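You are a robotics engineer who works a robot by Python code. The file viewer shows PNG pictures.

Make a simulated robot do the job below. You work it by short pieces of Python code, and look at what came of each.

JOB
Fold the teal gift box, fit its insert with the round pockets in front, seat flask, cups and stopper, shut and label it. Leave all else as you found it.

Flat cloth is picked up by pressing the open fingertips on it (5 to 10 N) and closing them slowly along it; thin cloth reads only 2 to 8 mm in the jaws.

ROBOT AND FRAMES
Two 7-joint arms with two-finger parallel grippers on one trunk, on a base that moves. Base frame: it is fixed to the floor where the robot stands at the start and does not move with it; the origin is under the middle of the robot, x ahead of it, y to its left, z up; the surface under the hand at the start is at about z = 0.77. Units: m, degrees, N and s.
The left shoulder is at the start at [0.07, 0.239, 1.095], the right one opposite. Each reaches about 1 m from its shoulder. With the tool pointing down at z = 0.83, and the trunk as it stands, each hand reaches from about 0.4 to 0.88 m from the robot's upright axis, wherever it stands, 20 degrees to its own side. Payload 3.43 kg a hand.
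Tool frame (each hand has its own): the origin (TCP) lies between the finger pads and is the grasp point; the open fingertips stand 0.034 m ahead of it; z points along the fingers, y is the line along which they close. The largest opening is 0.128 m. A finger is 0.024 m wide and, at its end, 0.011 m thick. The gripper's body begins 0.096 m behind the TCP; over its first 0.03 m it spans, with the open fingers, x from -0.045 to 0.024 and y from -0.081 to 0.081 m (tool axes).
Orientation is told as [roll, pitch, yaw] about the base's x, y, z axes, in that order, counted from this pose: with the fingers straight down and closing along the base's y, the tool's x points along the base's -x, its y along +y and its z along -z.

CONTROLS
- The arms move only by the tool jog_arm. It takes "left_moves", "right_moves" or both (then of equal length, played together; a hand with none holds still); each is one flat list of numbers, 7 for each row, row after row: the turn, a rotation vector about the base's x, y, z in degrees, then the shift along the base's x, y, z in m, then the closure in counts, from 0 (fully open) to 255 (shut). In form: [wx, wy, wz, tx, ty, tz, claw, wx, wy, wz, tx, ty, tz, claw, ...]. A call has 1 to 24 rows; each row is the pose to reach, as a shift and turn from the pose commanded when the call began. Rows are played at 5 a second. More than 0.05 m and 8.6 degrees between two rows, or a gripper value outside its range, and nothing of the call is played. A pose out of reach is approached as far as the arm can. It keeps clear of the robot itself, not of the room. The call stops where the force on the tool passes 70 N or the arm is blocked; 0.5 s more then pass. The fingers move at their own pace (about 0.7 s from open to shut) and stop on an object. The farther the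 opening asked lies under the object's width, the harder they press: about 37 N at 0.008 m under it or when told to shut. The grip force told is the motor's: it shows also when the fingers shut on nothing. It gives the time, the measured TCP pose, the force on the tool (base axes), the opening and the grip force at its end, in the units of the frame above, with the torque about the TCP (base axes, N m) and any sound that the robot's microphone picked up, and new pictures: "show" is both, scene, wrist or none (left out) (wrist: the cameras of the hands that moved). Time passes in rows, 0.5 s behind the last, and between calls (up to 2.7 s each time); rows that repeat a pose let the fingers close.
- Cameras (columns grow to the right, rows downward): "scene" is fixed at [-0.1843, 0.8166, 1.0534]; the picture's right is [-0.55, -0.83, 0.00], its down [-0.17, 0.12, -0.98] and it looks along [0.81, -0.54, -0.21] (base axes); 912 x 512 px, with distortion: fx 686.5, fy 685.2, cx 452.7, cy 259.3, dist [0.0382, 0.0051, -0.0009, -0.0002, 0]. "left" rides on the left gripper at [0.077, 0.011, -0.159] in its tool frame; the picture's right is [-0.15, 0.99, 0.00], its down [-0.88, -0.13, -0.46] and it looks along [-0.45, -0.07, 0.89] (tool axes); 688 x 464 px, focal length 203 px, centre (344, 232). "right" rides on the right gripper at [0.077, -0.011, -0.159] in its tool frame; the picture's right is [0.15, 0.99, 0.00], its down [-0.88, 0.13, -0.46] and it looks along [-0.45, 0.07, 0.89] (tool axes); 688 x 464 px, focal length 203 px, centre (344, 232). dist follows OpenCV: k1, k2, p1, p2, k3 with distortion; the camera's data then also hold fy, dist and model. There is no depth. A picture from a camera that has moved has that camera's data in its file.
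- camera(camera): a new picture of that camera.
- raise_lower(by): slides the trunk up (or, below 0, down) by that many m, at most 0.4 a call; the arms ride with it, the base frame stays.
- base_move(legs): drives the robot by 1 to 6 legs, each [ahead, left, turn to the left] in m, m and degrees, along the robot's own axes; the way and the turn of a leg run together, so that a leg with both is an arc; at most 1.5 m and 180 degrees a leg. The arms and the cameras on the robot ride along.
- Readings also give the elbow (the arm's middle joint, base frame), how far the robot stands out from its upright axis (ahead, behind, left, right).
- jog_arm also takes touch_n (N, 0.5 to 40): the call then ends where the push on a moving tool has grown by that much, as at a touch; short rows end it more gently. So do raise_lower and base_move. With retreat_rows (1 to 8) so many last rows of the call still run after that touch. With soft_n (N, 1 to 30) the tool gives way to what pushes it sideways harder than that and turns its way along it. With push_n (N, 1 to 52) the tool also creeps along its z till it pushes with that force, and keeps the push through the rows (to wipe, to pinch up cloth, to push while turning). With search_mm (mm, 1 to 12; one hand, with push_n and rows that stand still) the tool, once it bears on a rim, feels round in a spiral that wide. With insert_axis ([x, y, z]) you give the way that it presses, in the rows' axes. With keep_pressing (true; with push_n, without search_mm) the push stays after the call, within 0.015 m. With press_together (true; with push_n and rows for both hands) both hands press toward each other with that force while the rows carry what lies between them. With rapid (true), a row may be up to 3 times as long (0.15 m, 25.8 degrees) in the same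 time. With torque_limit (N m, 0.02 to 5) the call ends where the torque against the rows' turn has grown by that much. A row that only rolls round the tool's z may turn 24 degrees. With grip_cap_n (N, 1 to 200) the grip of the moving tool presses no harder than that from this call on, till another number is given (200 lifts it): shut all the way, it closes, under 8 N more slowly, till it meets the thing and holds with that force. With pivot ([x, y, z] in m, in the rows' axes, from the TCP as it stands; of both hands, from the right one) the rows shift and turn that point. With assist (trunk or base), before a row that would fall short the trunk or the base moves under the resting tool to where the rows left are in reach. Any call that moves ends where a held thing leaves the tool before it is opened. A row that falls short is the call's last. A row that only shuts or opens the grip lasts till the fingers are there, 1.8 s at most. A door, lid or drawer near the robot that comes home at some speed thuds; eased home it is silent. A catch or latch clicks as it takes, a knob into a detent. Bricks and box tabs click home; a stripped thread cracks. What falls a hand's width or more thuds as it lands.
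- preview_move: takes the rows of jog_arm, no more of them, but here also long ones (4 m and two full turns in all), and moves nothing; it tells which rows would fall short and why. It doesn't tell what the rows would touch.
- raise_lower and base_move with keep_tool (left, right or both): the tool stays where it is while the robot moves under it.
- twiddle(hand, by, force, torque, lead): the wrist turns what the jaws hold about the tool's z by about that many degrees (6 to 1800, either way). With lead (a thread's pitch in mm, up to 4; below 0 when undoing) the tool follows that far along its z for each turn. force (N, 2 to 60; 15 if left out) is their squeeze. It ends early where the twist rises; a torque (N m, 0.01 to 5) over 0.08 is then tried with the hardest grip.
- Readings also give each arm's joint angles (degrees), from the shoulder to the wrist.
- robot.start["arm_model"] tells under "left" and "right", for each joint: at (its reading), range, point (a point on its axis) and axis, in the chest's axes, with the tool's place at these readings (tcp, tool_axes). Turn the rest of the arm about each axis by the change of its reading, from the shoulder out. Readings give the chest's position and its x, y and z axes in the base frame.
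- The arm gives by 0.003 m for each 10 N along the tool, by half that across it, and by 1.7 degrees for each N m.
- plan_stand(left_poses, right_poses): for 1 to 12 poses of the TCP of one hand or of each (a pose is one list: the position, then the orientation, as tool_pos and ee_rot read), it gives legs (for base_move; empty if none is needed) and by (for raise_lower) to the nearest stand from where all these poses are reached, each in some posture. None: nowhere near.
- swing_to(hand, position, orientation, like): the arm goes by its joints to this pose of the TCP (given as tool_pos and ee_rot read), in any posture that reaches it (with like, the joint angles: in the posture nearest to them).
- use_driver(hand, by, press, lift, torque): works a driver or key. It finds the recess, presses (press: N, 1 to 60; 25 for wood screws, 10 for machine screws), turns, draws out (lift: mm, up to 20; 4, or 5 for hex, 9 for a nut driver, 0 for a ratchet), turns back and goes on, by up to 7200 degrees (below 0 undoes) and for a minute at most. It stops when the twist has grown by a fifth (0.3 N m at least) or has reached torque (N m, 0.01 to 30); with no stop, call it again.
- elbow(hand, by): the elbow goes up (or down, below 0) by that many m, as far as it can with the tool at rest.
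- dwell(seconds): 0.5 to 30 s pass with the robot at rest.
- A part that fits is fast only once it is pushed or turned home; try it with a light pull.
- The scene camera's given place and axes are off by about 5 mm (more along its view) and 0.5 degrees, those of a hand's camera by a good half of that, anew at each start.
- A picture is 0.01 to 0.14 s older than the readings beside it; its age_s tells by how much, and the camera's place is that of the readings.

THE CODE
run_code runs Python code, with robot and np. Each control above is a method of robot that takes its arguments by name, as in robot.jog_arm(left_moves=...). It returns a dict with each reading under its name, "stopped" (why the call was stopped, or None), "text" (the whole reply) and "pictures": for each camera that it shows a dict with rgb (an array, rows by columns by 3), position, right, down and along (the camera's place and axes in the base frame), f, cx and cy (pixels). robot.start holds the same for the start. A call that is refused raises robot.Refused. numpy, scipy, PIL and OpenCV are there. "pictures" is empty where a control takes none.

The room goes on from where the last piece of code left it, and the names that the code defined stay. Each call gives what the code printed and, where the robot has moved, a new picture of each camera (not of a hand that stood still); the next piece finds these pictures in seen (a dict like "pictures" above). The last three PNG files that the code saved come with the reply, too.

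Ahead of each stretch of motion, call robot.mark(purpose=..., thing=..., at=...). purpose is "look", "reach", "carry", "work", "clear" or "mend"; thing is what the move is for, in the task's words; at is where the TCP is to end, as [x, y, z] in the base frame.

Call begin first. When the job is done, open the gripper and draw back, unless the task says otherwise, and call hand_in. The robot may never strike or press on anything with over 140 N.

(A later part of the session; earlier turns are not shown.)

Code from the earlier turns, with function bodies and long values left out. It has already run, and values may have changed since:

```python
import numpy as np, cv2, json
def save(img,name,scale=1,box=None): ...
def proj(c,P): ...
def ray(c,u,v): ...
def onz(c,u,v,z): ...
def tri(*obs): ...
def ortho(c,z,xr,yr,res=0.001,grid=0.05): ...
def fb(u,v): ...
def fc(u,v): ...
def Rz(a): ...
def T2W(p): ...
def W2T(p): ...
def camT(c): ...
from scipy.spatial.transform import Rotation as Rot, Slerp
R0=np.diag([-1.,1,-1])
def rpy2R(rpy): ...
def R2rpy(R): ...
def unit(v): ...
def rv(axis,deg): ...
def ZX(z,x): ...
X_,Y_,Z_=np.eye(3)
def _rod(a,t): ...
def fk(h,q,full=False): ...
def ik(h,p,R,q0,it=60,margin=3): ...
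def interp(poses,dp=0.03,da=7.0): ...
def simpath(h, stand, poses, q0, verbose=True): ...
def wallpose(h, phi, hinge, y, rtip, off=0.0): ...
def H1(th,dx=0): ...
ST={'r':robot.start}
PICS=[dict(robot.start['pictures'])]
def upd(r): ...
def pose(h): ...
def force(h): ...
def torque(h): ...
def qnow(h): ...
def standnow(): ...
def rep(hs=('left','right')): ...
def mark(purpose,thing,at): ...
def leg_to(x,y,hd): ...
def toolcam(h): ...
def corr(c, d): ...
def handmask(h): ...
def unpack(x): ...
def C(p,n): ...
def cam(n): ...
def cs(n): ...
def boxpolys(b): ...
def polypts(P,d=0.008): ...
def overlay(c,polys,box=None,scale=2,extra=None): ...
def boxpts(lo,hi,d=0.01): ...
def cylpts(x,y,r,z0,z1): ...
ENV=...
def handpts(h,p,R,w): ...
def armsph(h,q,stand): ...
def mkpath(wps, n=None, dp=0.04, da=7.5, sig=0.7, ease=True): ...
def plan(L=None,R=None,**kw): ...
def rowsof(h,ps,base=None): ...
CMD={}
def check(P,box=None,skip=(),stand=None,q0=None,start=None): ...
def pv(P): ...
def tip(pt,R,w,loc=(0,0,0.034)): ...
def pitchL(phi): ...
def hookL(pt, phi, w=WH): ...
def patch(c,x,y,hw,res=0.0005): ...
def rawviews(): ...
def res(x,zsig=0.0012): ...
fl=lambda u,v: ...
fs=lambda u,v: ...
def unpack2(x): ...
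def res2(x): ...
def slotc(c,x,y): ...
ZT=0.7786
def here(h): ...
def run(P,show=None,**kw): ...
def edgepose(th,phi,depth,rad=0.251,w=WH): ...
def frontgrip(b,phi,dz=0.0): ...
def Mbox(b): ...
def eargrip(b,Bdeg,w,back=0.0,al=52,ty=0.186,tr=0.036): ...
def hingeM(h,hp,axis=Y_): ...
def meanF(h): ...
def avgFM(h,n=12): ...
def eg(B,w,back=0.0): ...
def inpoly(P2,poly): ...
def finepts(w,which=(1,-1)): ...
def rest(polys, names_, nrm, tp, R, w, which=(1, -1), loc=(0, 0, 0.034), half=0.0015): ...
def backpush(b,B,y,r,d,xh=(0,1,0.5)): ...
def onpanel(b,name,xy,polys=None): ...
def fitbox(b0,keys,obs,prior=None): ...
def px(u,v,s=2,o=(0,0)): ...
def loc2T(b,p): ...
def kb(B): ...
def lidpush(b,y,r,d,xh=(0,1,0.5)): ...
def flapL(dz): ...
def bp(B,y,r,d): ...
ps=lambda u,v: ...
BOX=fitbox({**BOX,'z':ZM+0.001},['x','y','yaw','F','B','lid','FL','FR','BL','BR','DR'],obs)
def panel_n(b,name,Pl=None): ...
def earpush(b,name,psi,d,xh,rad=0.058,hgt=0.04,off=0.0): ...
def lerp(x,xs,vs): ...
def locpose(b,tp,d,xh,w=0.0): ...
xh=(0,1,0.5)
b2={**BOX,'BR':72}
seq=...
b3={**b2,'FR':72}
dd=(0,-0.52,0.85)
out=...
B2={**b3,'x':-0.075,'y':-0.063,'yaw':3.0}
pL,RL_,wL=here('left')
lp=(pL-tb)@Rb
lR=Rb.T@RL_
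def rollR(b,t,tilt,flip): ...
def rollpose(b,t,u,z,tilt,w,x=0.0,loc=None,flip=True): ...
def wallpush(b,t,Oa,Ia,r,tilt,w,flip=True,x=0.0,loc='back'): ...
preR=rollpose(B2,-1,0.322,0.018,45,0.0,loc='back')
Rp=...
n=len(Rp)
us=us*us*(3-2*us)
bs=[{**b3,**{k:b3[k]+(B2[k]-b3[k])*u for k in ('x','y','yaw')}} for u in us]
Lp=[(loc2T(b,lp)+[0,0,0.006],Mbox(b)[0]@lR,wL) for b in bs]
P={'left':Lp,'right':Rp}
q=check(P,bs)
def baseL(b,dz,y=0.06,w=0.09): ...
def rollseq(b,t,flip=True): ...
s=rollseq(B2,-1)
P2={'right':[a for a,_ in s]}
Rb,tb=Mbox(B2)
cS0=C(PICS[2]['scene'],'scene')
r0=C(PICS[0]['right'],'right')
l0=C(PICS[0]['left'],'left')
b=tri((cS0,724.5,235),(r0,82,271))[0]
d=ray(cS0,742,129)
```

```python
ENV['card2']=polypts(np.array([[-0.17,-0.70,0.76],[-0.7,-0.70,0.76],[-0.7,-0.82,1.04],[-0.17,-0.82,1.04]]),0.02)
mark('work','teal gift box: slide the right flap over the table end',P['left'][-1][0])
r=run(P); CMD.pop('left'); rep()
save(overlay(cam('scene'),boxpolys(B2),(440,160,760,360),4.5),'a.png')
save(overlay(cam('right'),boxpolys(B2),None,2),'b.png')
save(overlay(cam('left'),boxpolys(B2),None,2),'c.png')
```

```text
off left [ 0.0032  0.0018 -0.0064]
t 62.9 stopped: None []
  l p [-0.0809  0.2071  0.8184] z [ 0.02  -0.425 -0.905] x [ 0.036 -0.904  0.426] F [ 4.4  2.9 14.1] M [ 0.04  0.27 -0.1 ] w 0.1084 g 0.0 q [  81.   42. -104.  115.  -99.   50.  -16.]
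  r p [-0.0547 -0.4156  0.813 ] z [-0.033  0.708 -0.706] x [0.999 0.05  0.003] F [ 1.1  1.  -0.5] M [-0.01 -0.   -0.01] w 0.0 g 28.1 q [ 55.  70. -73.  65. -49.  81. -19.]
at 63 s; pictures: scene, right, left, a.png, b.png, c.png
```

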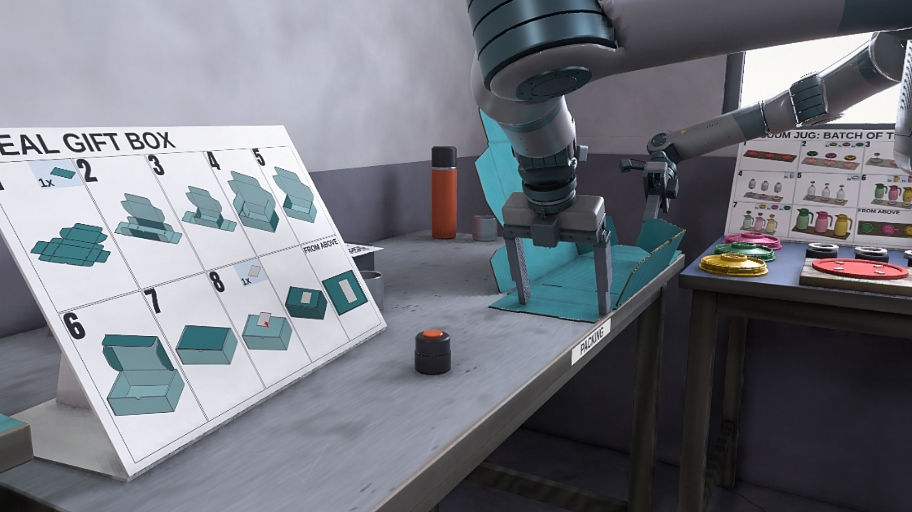

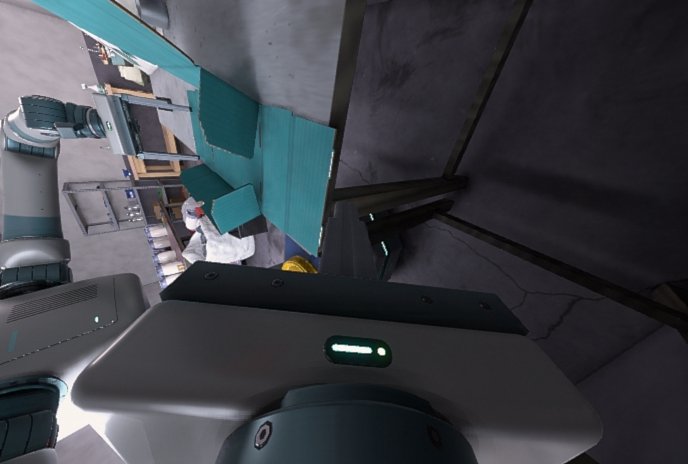

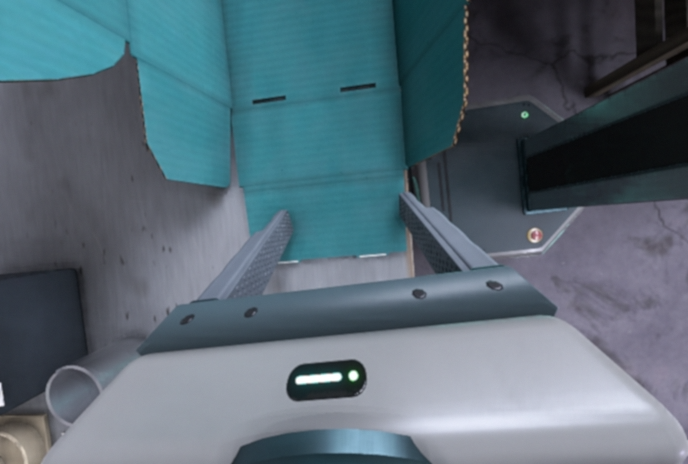

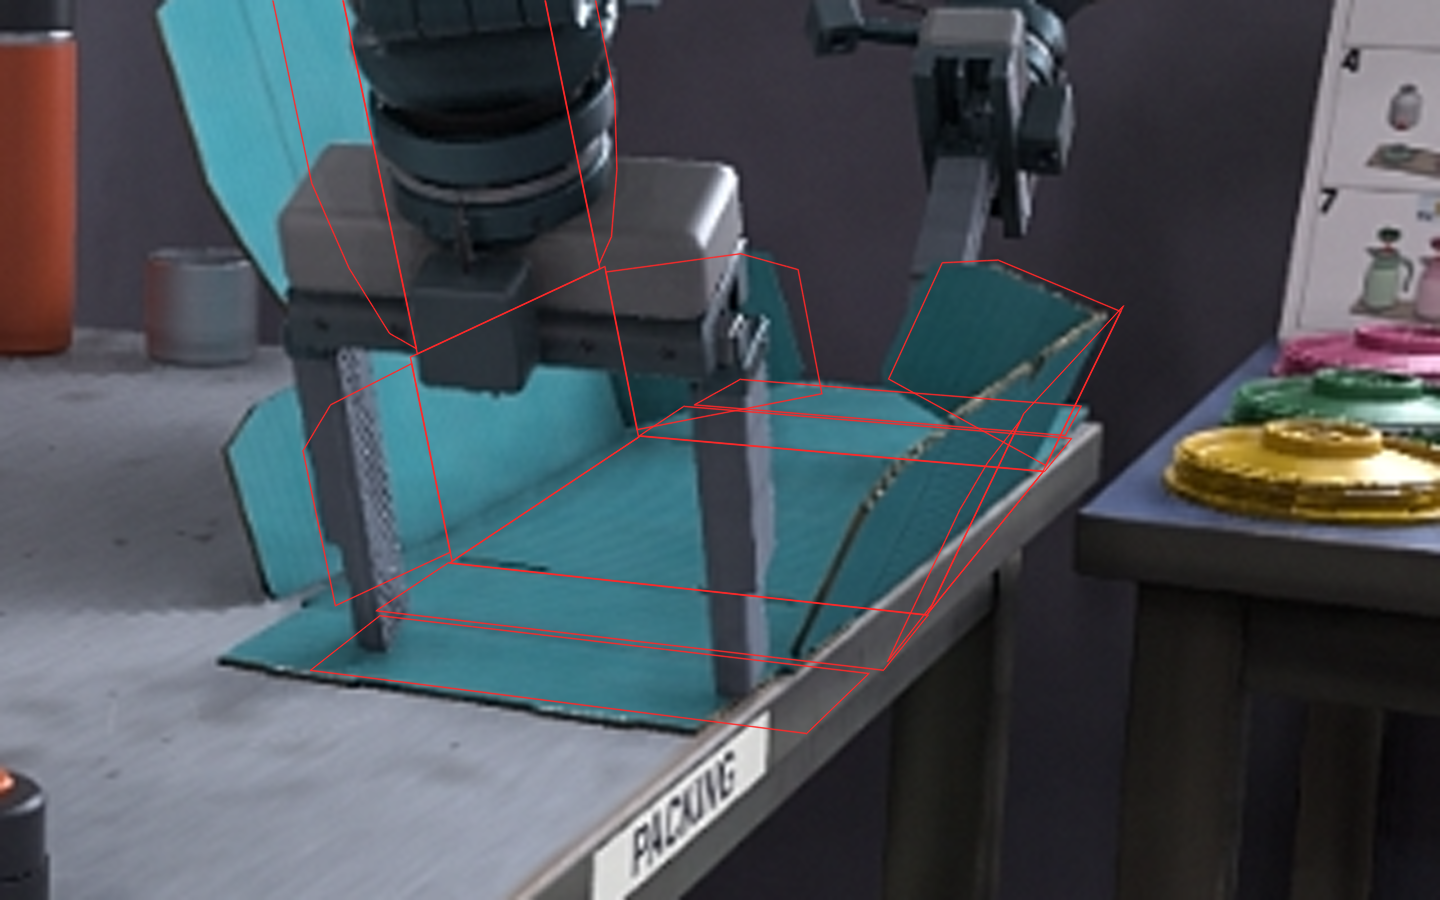

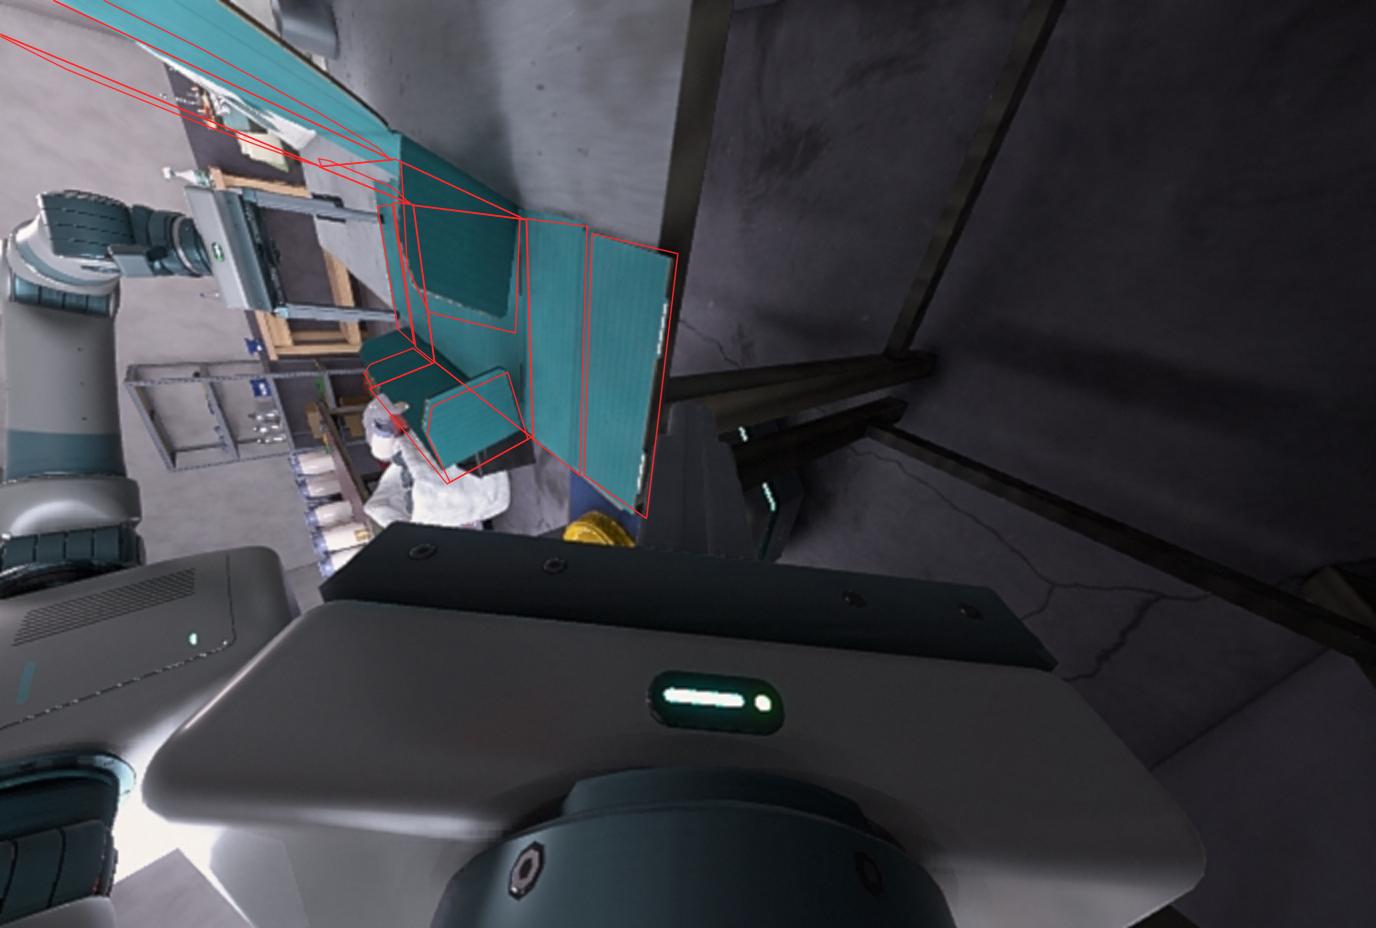

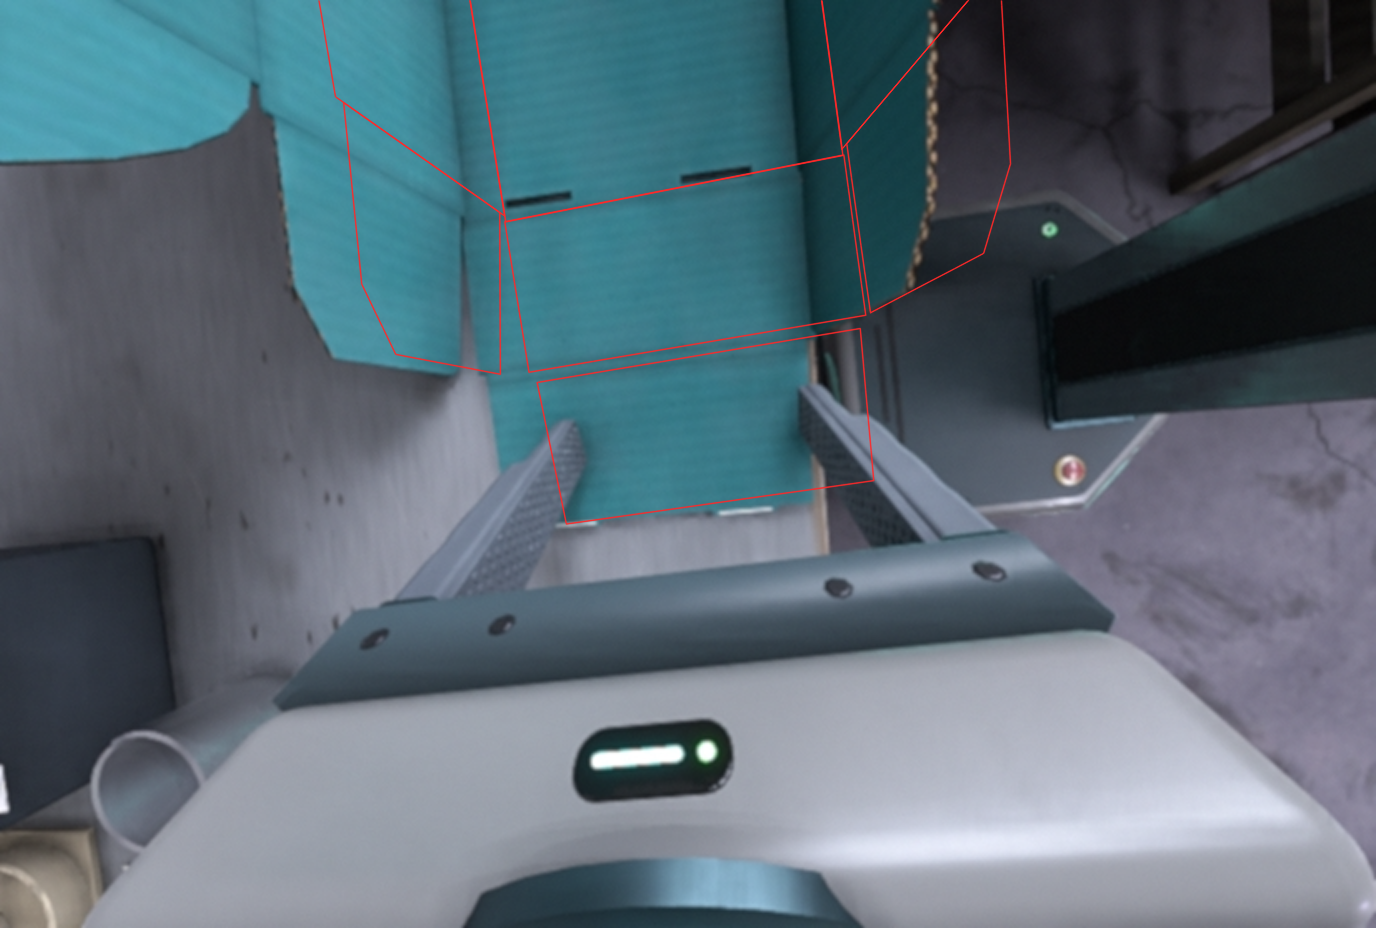

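```python
cL,cR,cS=cam('left'),cam('right'),cam('scene'); ps=lambda u,v:px(u,v,4.5,(440,160))
obs=[(cL,'base',(0.046,0.1275),px(538,199)),(cL,'base',(-0.046,0.1275),px(716,175)),(cL,'BL',(0.0905,0.213),px(455,374)),(cL,'BL',(0.147,0.213),px(331,357)),(cL,'B',(0.1655,0.131),px(265,113)),(cL,'FL',(-0.0905,0.213),px(815,334)),(cL,'FL',(-0.147,0.213),px(908,290)),
(cR,'IR',(0.0805,-0.2955),px(671,255)),(cR,'IR',(-0.0805,-0.2955),px(631,513)),(cR,'BR',(0.0905,-0.213),px(505,316)),(cR,'BR',(0.147,-0.213),px(416,284)),(cR,'FR',(-0.0905,-0.213),px(504,368)),(cR,'FR',(-0.147,-0.213),px(425,404)),(cR,'B',(0.1655,-0.131),px(400,134)),(cR,'F',(-0.163,-0.131),px(445,466)),
(cS,'IL',(0.0805,0.2955),ps(218,660)),(cS,'IL',(-0.0805,0.2955),ps(697,731)),(cS,'DL',(0.305,0.191),ps(158,8)),(cS,'BL',(0.147,0.213),ps(223,450)),(cS,'FL',(-0.0905,0.213),ps(796,652)),(cS,'F',(-0.163,-0.131),ps(1106,315))]
BOX=fitbox({**B2,'x':-0.06,'yaw':0},['x','y','yaw','F','B','lid','FL','FR','BL','BR'],obs)
save(overlay(cR,boxpolys(BOX),(150,40,400,290),5),'b.png')
pL,RL_,wL=here('left')
P={'left':mkpath([here('left'),(pL+[0,0,0.03],RL_,wL),baseL(BOX,0.04,y=0.2),baseL(BOX,0.035,y=0.075),baseL(BOX,0.014)],sig=0.4)}
check(P,BOX); pv(P)
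```

```text
{'x': -0.0605, 'y': -0.0592, 'yaw': -0.0569, 'F': 67.4253, 'B': 70.5692, 'lid': -0.3469, 'FL': 1.6303, 'FR': 67.1202, 'BL': -11.0206, 'BR': 69.1161} res [1.7 1.1 1.5 1.1 1.5 1.2 0.8 3.6 3.8 1.3 0.7 0.4 1.7 3.5 2.5 1.8 1.1 0.3 0.5 0.5 0.6]
rows 7 ik {'left': array([0., 0.])} q {'left': array([  81.,   16., -102.,  100.,  -98.,   53.,   -6.])}
  near: l-fing-b_base 0.015@6, l-fing-table 0.017@6, l-fing-b_IL 0.023@0, l-fing-b_FL 0.026@0, l-fing-b_B 0.034@6, l-fing-b_F 0.034@6
every row is in reach
at 63 s; pictures: scene, b.png
```

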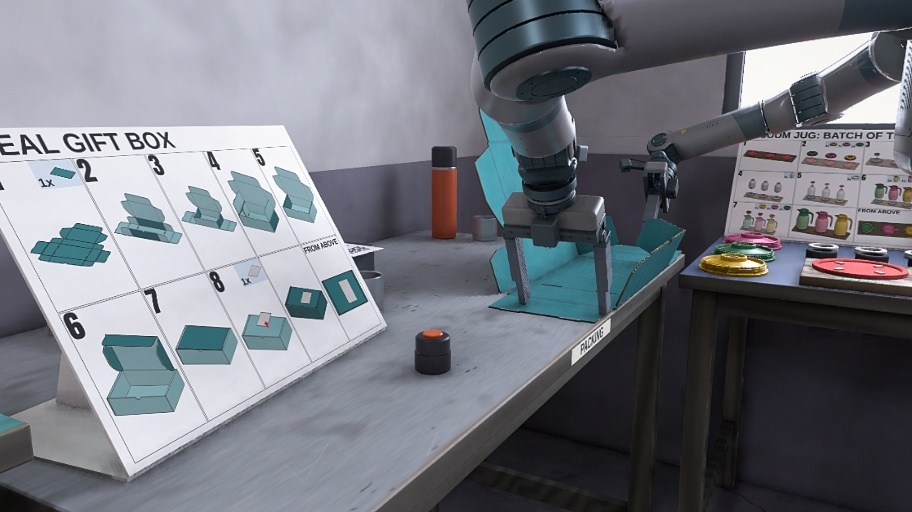

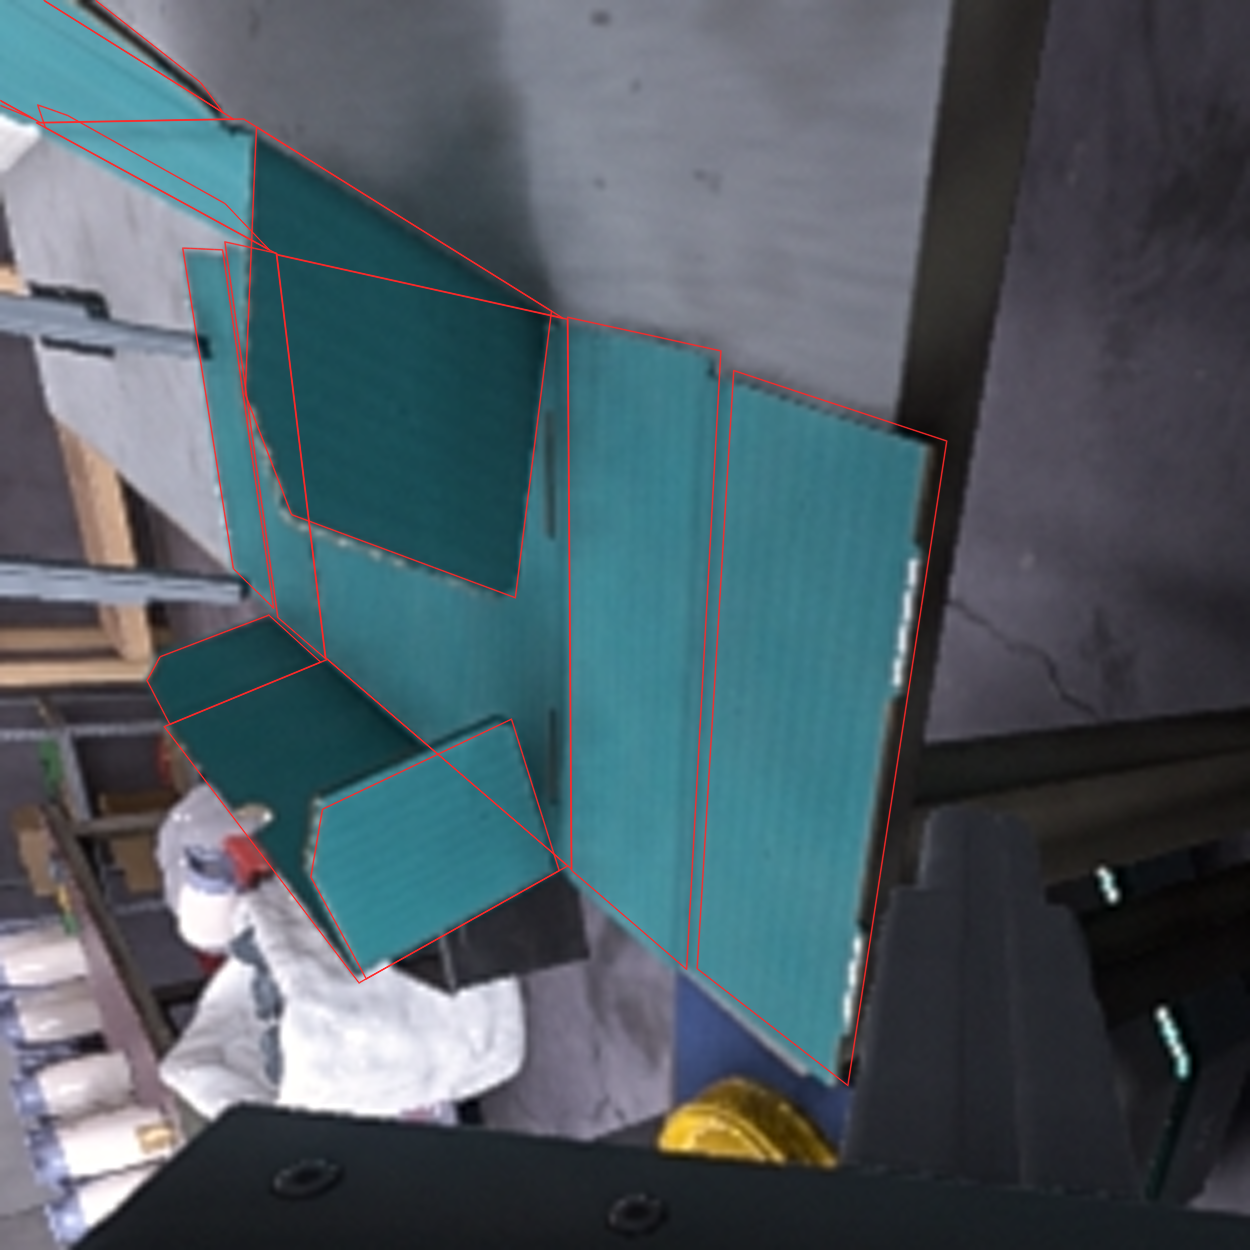

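```python
mark('work','teal gift box: hold the floor down',baseL(BOX,0)[0])
r=run(P); CMD.pop('left',None); rep(['left'])
r=run({'left':[baseL(BOX,0.002)]})
r=run({'left':[here('left')]*2},push_n=20,keep_pressing=True,insert_axis=[0,0,-1]); rep(['left'])
def liftseq(b,t,flip=True,r0=0.061):
    return [wallpush(b,t,Oa,0,np.interp(Oa,[0,20,45,90],[r0,0.058,0.052,0.055]),np.interp(Oa,[0,30,90],[45,45,20]),0.0,flip) for Oa in (0,6,14,24,35,46,57,68,78,86)]
s=liftseq(BOX,-1); h0=s[0][0]; hk=(h0[0]-[0,0,0.004],h0[1],0.); z=h0[1][:,2]
rows=[(hk[0]-z*0.036,hk[1],0.),(hk[0]-z*0.016,hk[1],0.),hk]+[a for a,_ in s[1:]]
check({'right':rows},[BOX]*3+[b for _,b in s[1:]],skip=('FR','BR'))
print('tip y max at hook',(finepts(0)@hk[1].T+hk[0])[:,1].max())
mark('work','teal gift box: raise the right side wall',rows[-1][0])
r=run({'right':rows}); rep()
bb={**BOX,'OR':86,'FR':86,'BR':86}
save(overlay(cam('scene'),boxpolys(bb),(440,130,760,340),4.5),'a.png')
save(cam('right')['rgb'],'b.png',2); save(cam('left')['rgb'],'c.png',2)
```

```text
off left [-0.0026 -0.0004 -0.0053]
t 64.9 stopped: None []
  l p [-0.063   0.0148  0.8262] z [-0.007 -0.418 -0.908] x [ 0.001 -0.909  0.418] F [-0.1 -0.5 -0.4] M [-0.01 -0.03 -0.01] w 0.0904 g 0.0 q [  81.   16. -102.  102. -100.   54.   -4.]
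  > left_mean force: [-1.56, 0.75, 9.71]
  > right_mean force: [-0.07, -0.36, 0.11]
t 66.5 stopped: None []
  l p [-0.0613  0.0149  0.8188] z [ 0.001 -0.429 -0.903] x [-0.002 -0.903  0.429] F [-2.   3.1 19.2] M [ 0.02  0.41 -0.01] w 0.0904 g 0.5 q [  80.   16. -102.  101. -100.   52.   -5.]
rows 12 ik {'right': array([0., 0.])} q {'right': array([ 74.,  68., -74., 110., -79.,  79.,  42.])}
  near: r-fing-b_IR 0.001@6, l-fing-b_base 0.002@0, l-fing-table 0.004@0, l-fing-b_F 0.030@0, l-fing-b_B 0.032@0
tip y max at hook -0.33919096732868526
t 70.2 stopped: None []
  l p [-0.0613  0.0149  0.8187] z [ 0.001 -0.429 -0.903] x [-0.001 -0.903  0.429] F [-2.   2.9 20.8] M [0.02 0.38 0.  ] w 0.0904 g 0.0 q [  80.   16. -102.  101. -100.   52.   -5.]
  r p [-0.0612 -0.2249  0.9493] z [ 0.012  0.373 -0.928] x [ 1.    -0.006  0.01 ] F [-0.7 -0.5  1.5] M [-0.02  0.   -0.03] w 0.0 g 29.2 q [ 74.  69. -73. 112. -79.  78.  42.]
at 70 s; pictures: scene, right, left, a.png, b.png, c.png
```

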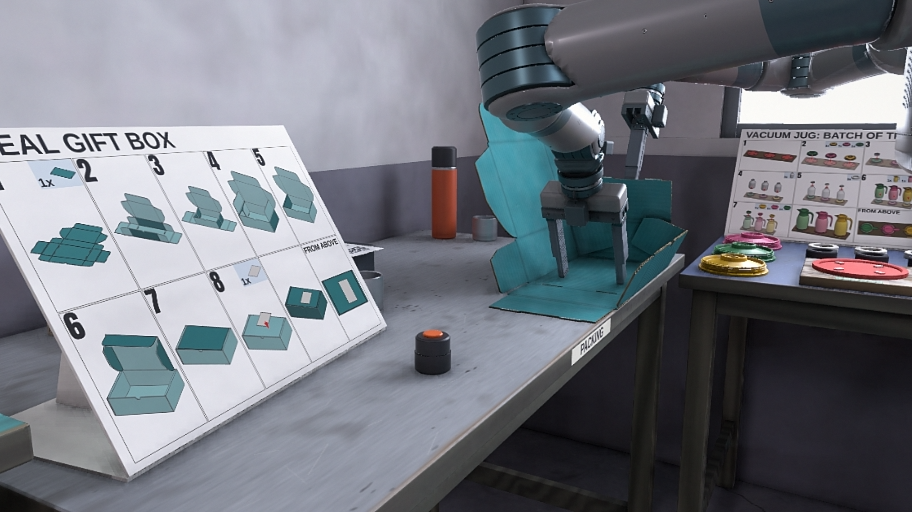

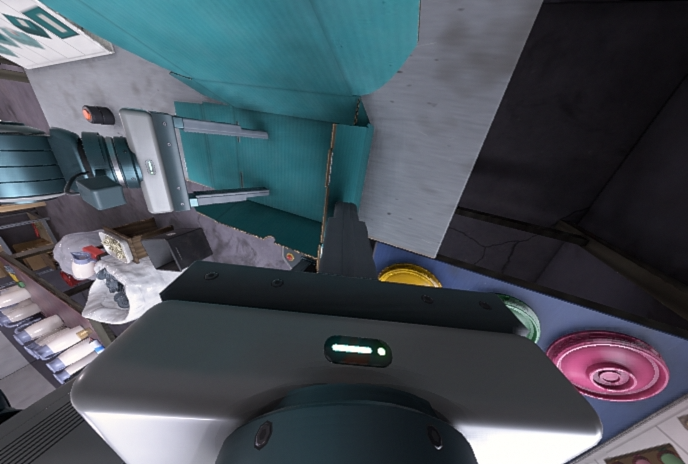

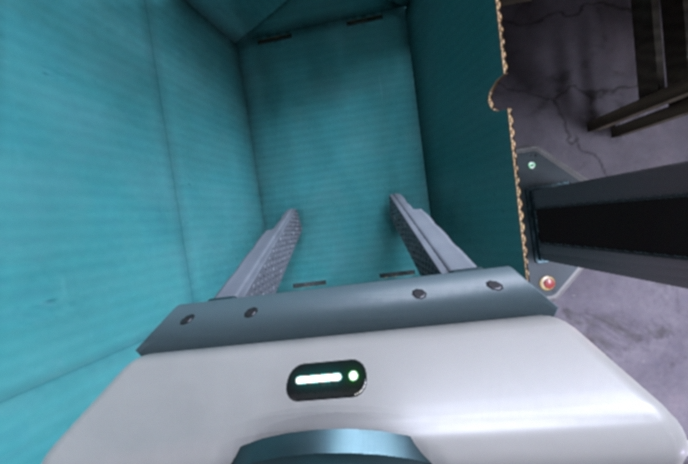

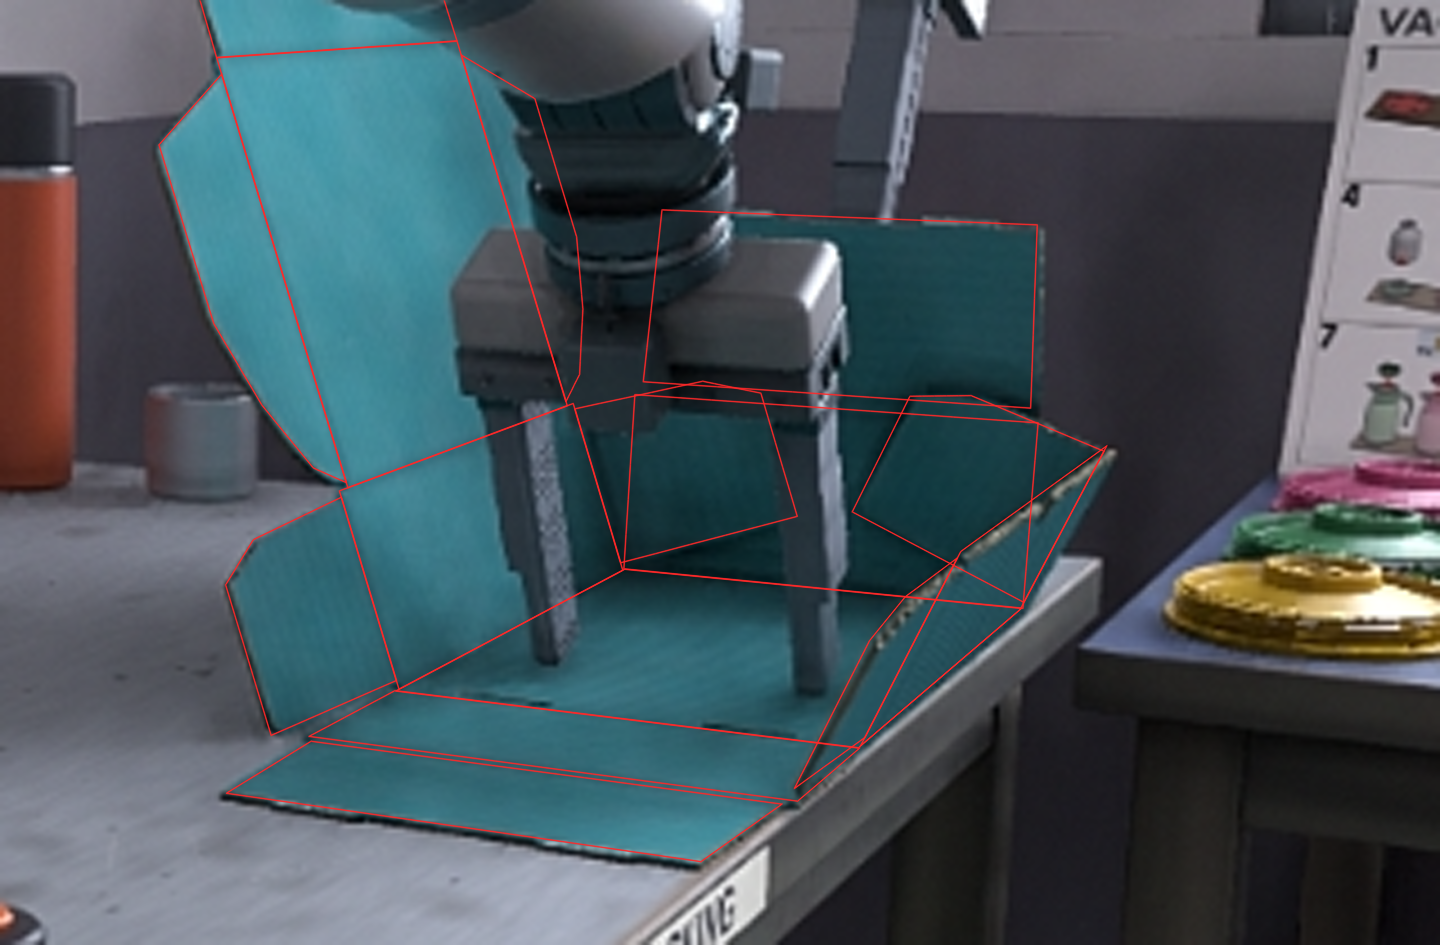

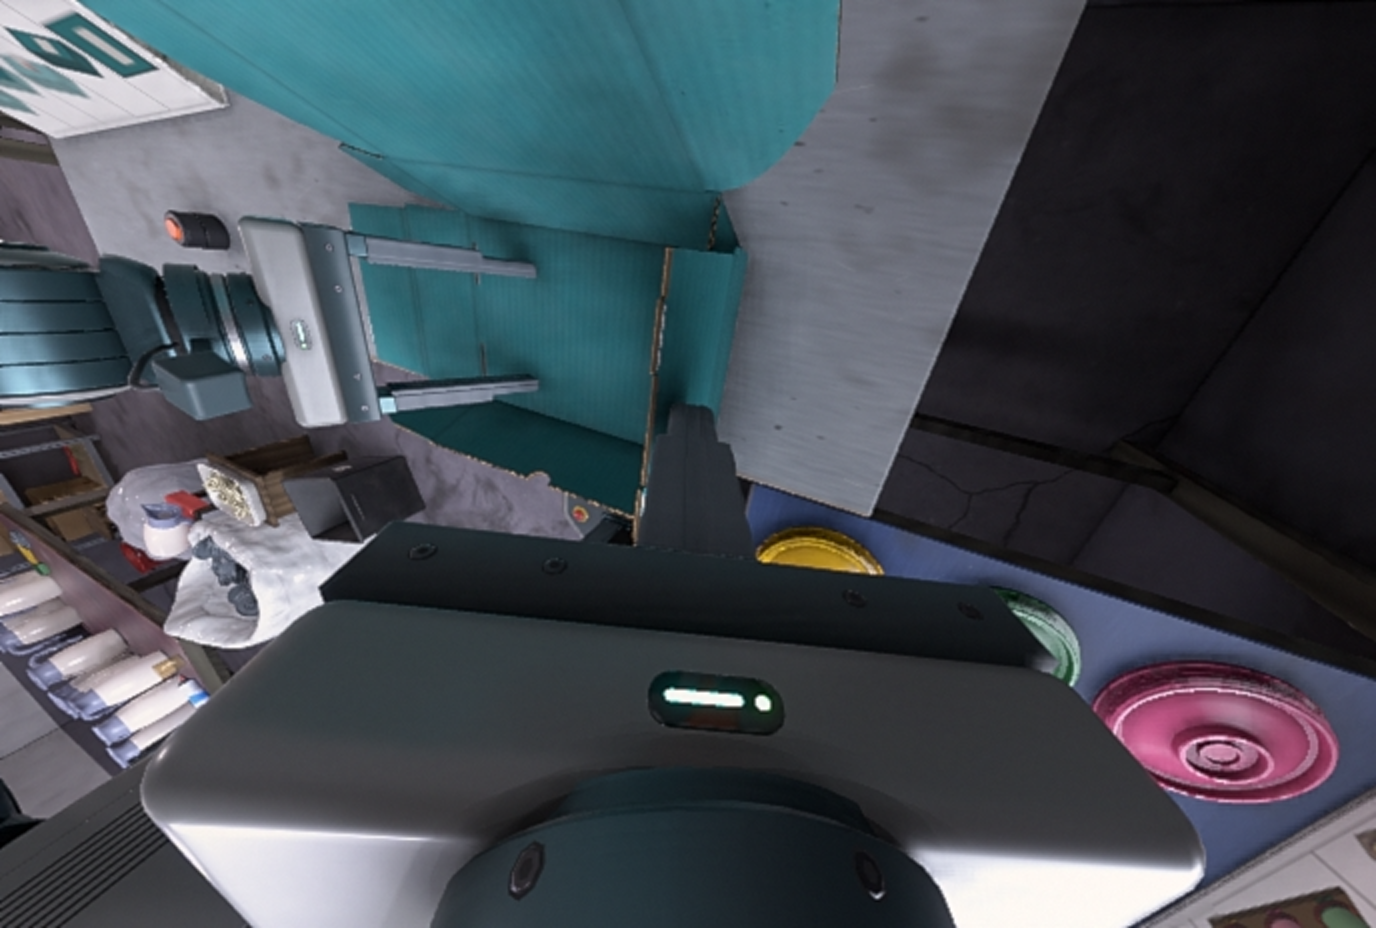

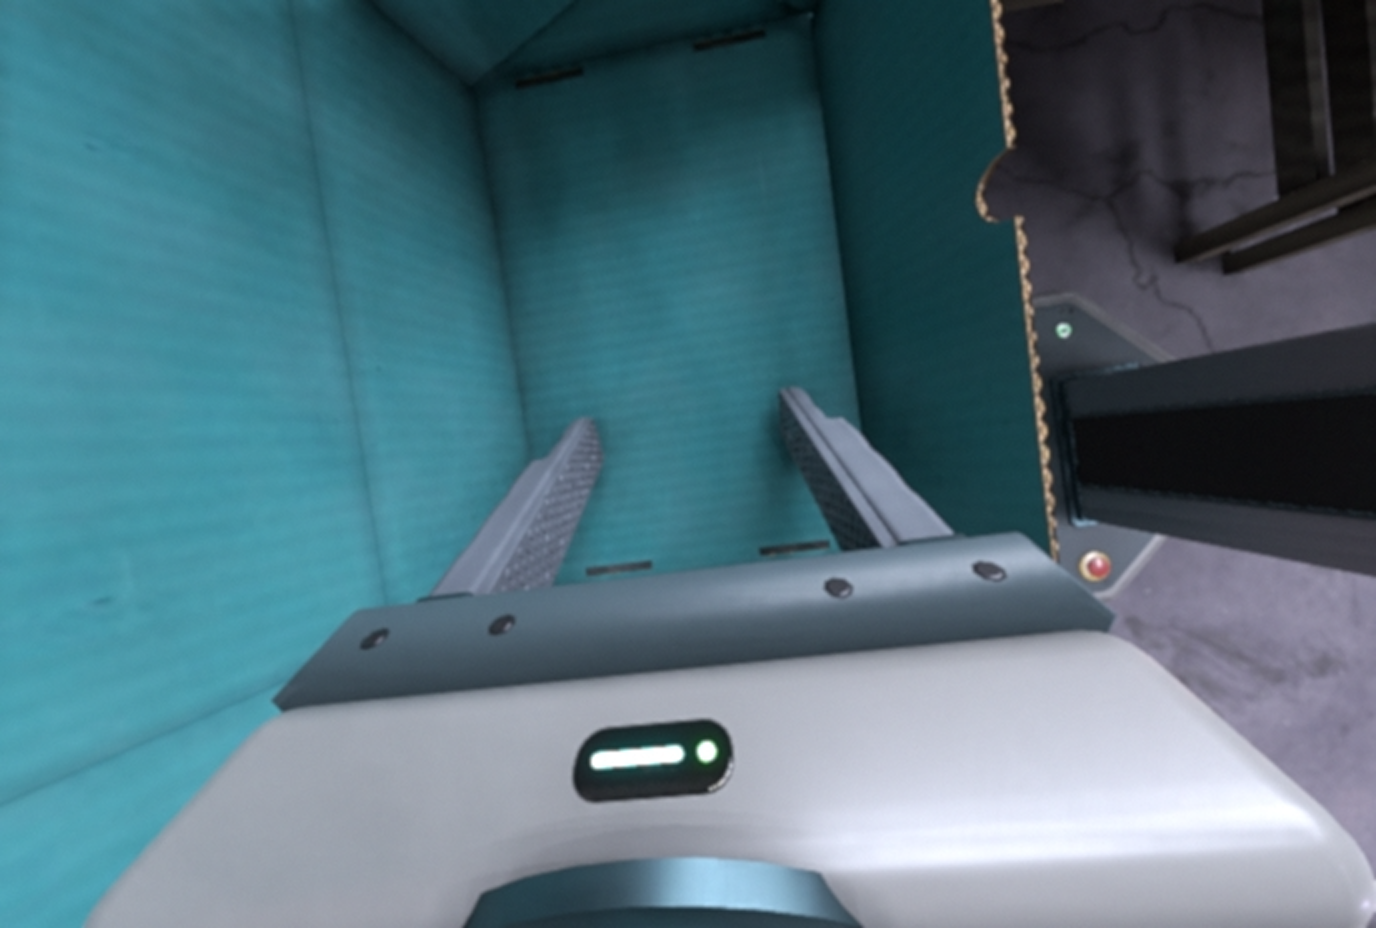

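```python
s=[wallpush(BOX,-1,90,Ia,0.058,np.interp(Ia,[0,60],[20,0]),np.interp(Ia,[0,70],[0.0,0.085]),True,loc='back') for Ia in (8,20,33,46,58,70)]
P={'right':[a for a,_ in s]}; check(P,[b for _,b in s],skip=('FR','BR'))
mark('work','teal gift box: roll the right inner wall over',P['right'][-1][0])
r=run(P); rep()
bb={**BOX,'OR':90,'IR':70,'FR':90,'BR':90}
cS=cam('scene'); save(np.vstack([overlay(cS,{},(540,170,720,300),6),overlay(cS,boxpolys(bb),(540,170,720,300),6)]),'a.png')
save(overlay(cam('right'),boxpolys(bb),(200,40,450,300),5),'b.png'); save(cam('left')['rgb'],'c.png',3,(100,0,550,150))
```

```text
rows 6 ik {'right': array([0., 0.])} q {'right': array([ 79.,  56., -81., 116., -96.,  92.,  61.])}
  near: r-fing-b_IR 0.002@3, l-fing-b_base 0.002@0, l-fing-table 0.004@0, l-fing-b_F 0.030@0, l-fing-b_B 0.032@0
t 72.0 stopped: None []
  l p [-0.0613  0.0149  0.8187] z [ 0.001 -0.429 -0.903] x [-0.001 -0.903  0.429] F [-1.5  1.4 19.7] M [ 0.01  0.36 -0.02] w 0.0904 g 0.0 q [  80.   16. -102.  101. -100.   52.   -6.]
  r p [-0.0601 -0.1862  0.9222] z [ 0.014  0.011 -1.   ] x [1.    0.003 0.014] F [0.4 0.3 5.5] M [0.33 0.05 0.03] w 0.0851 g 0.4 q [ 79.  56. -81. 117. -96.  92.  61.]
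at 72 s; pictures: scene, right, a.png, b.png, c.png
```

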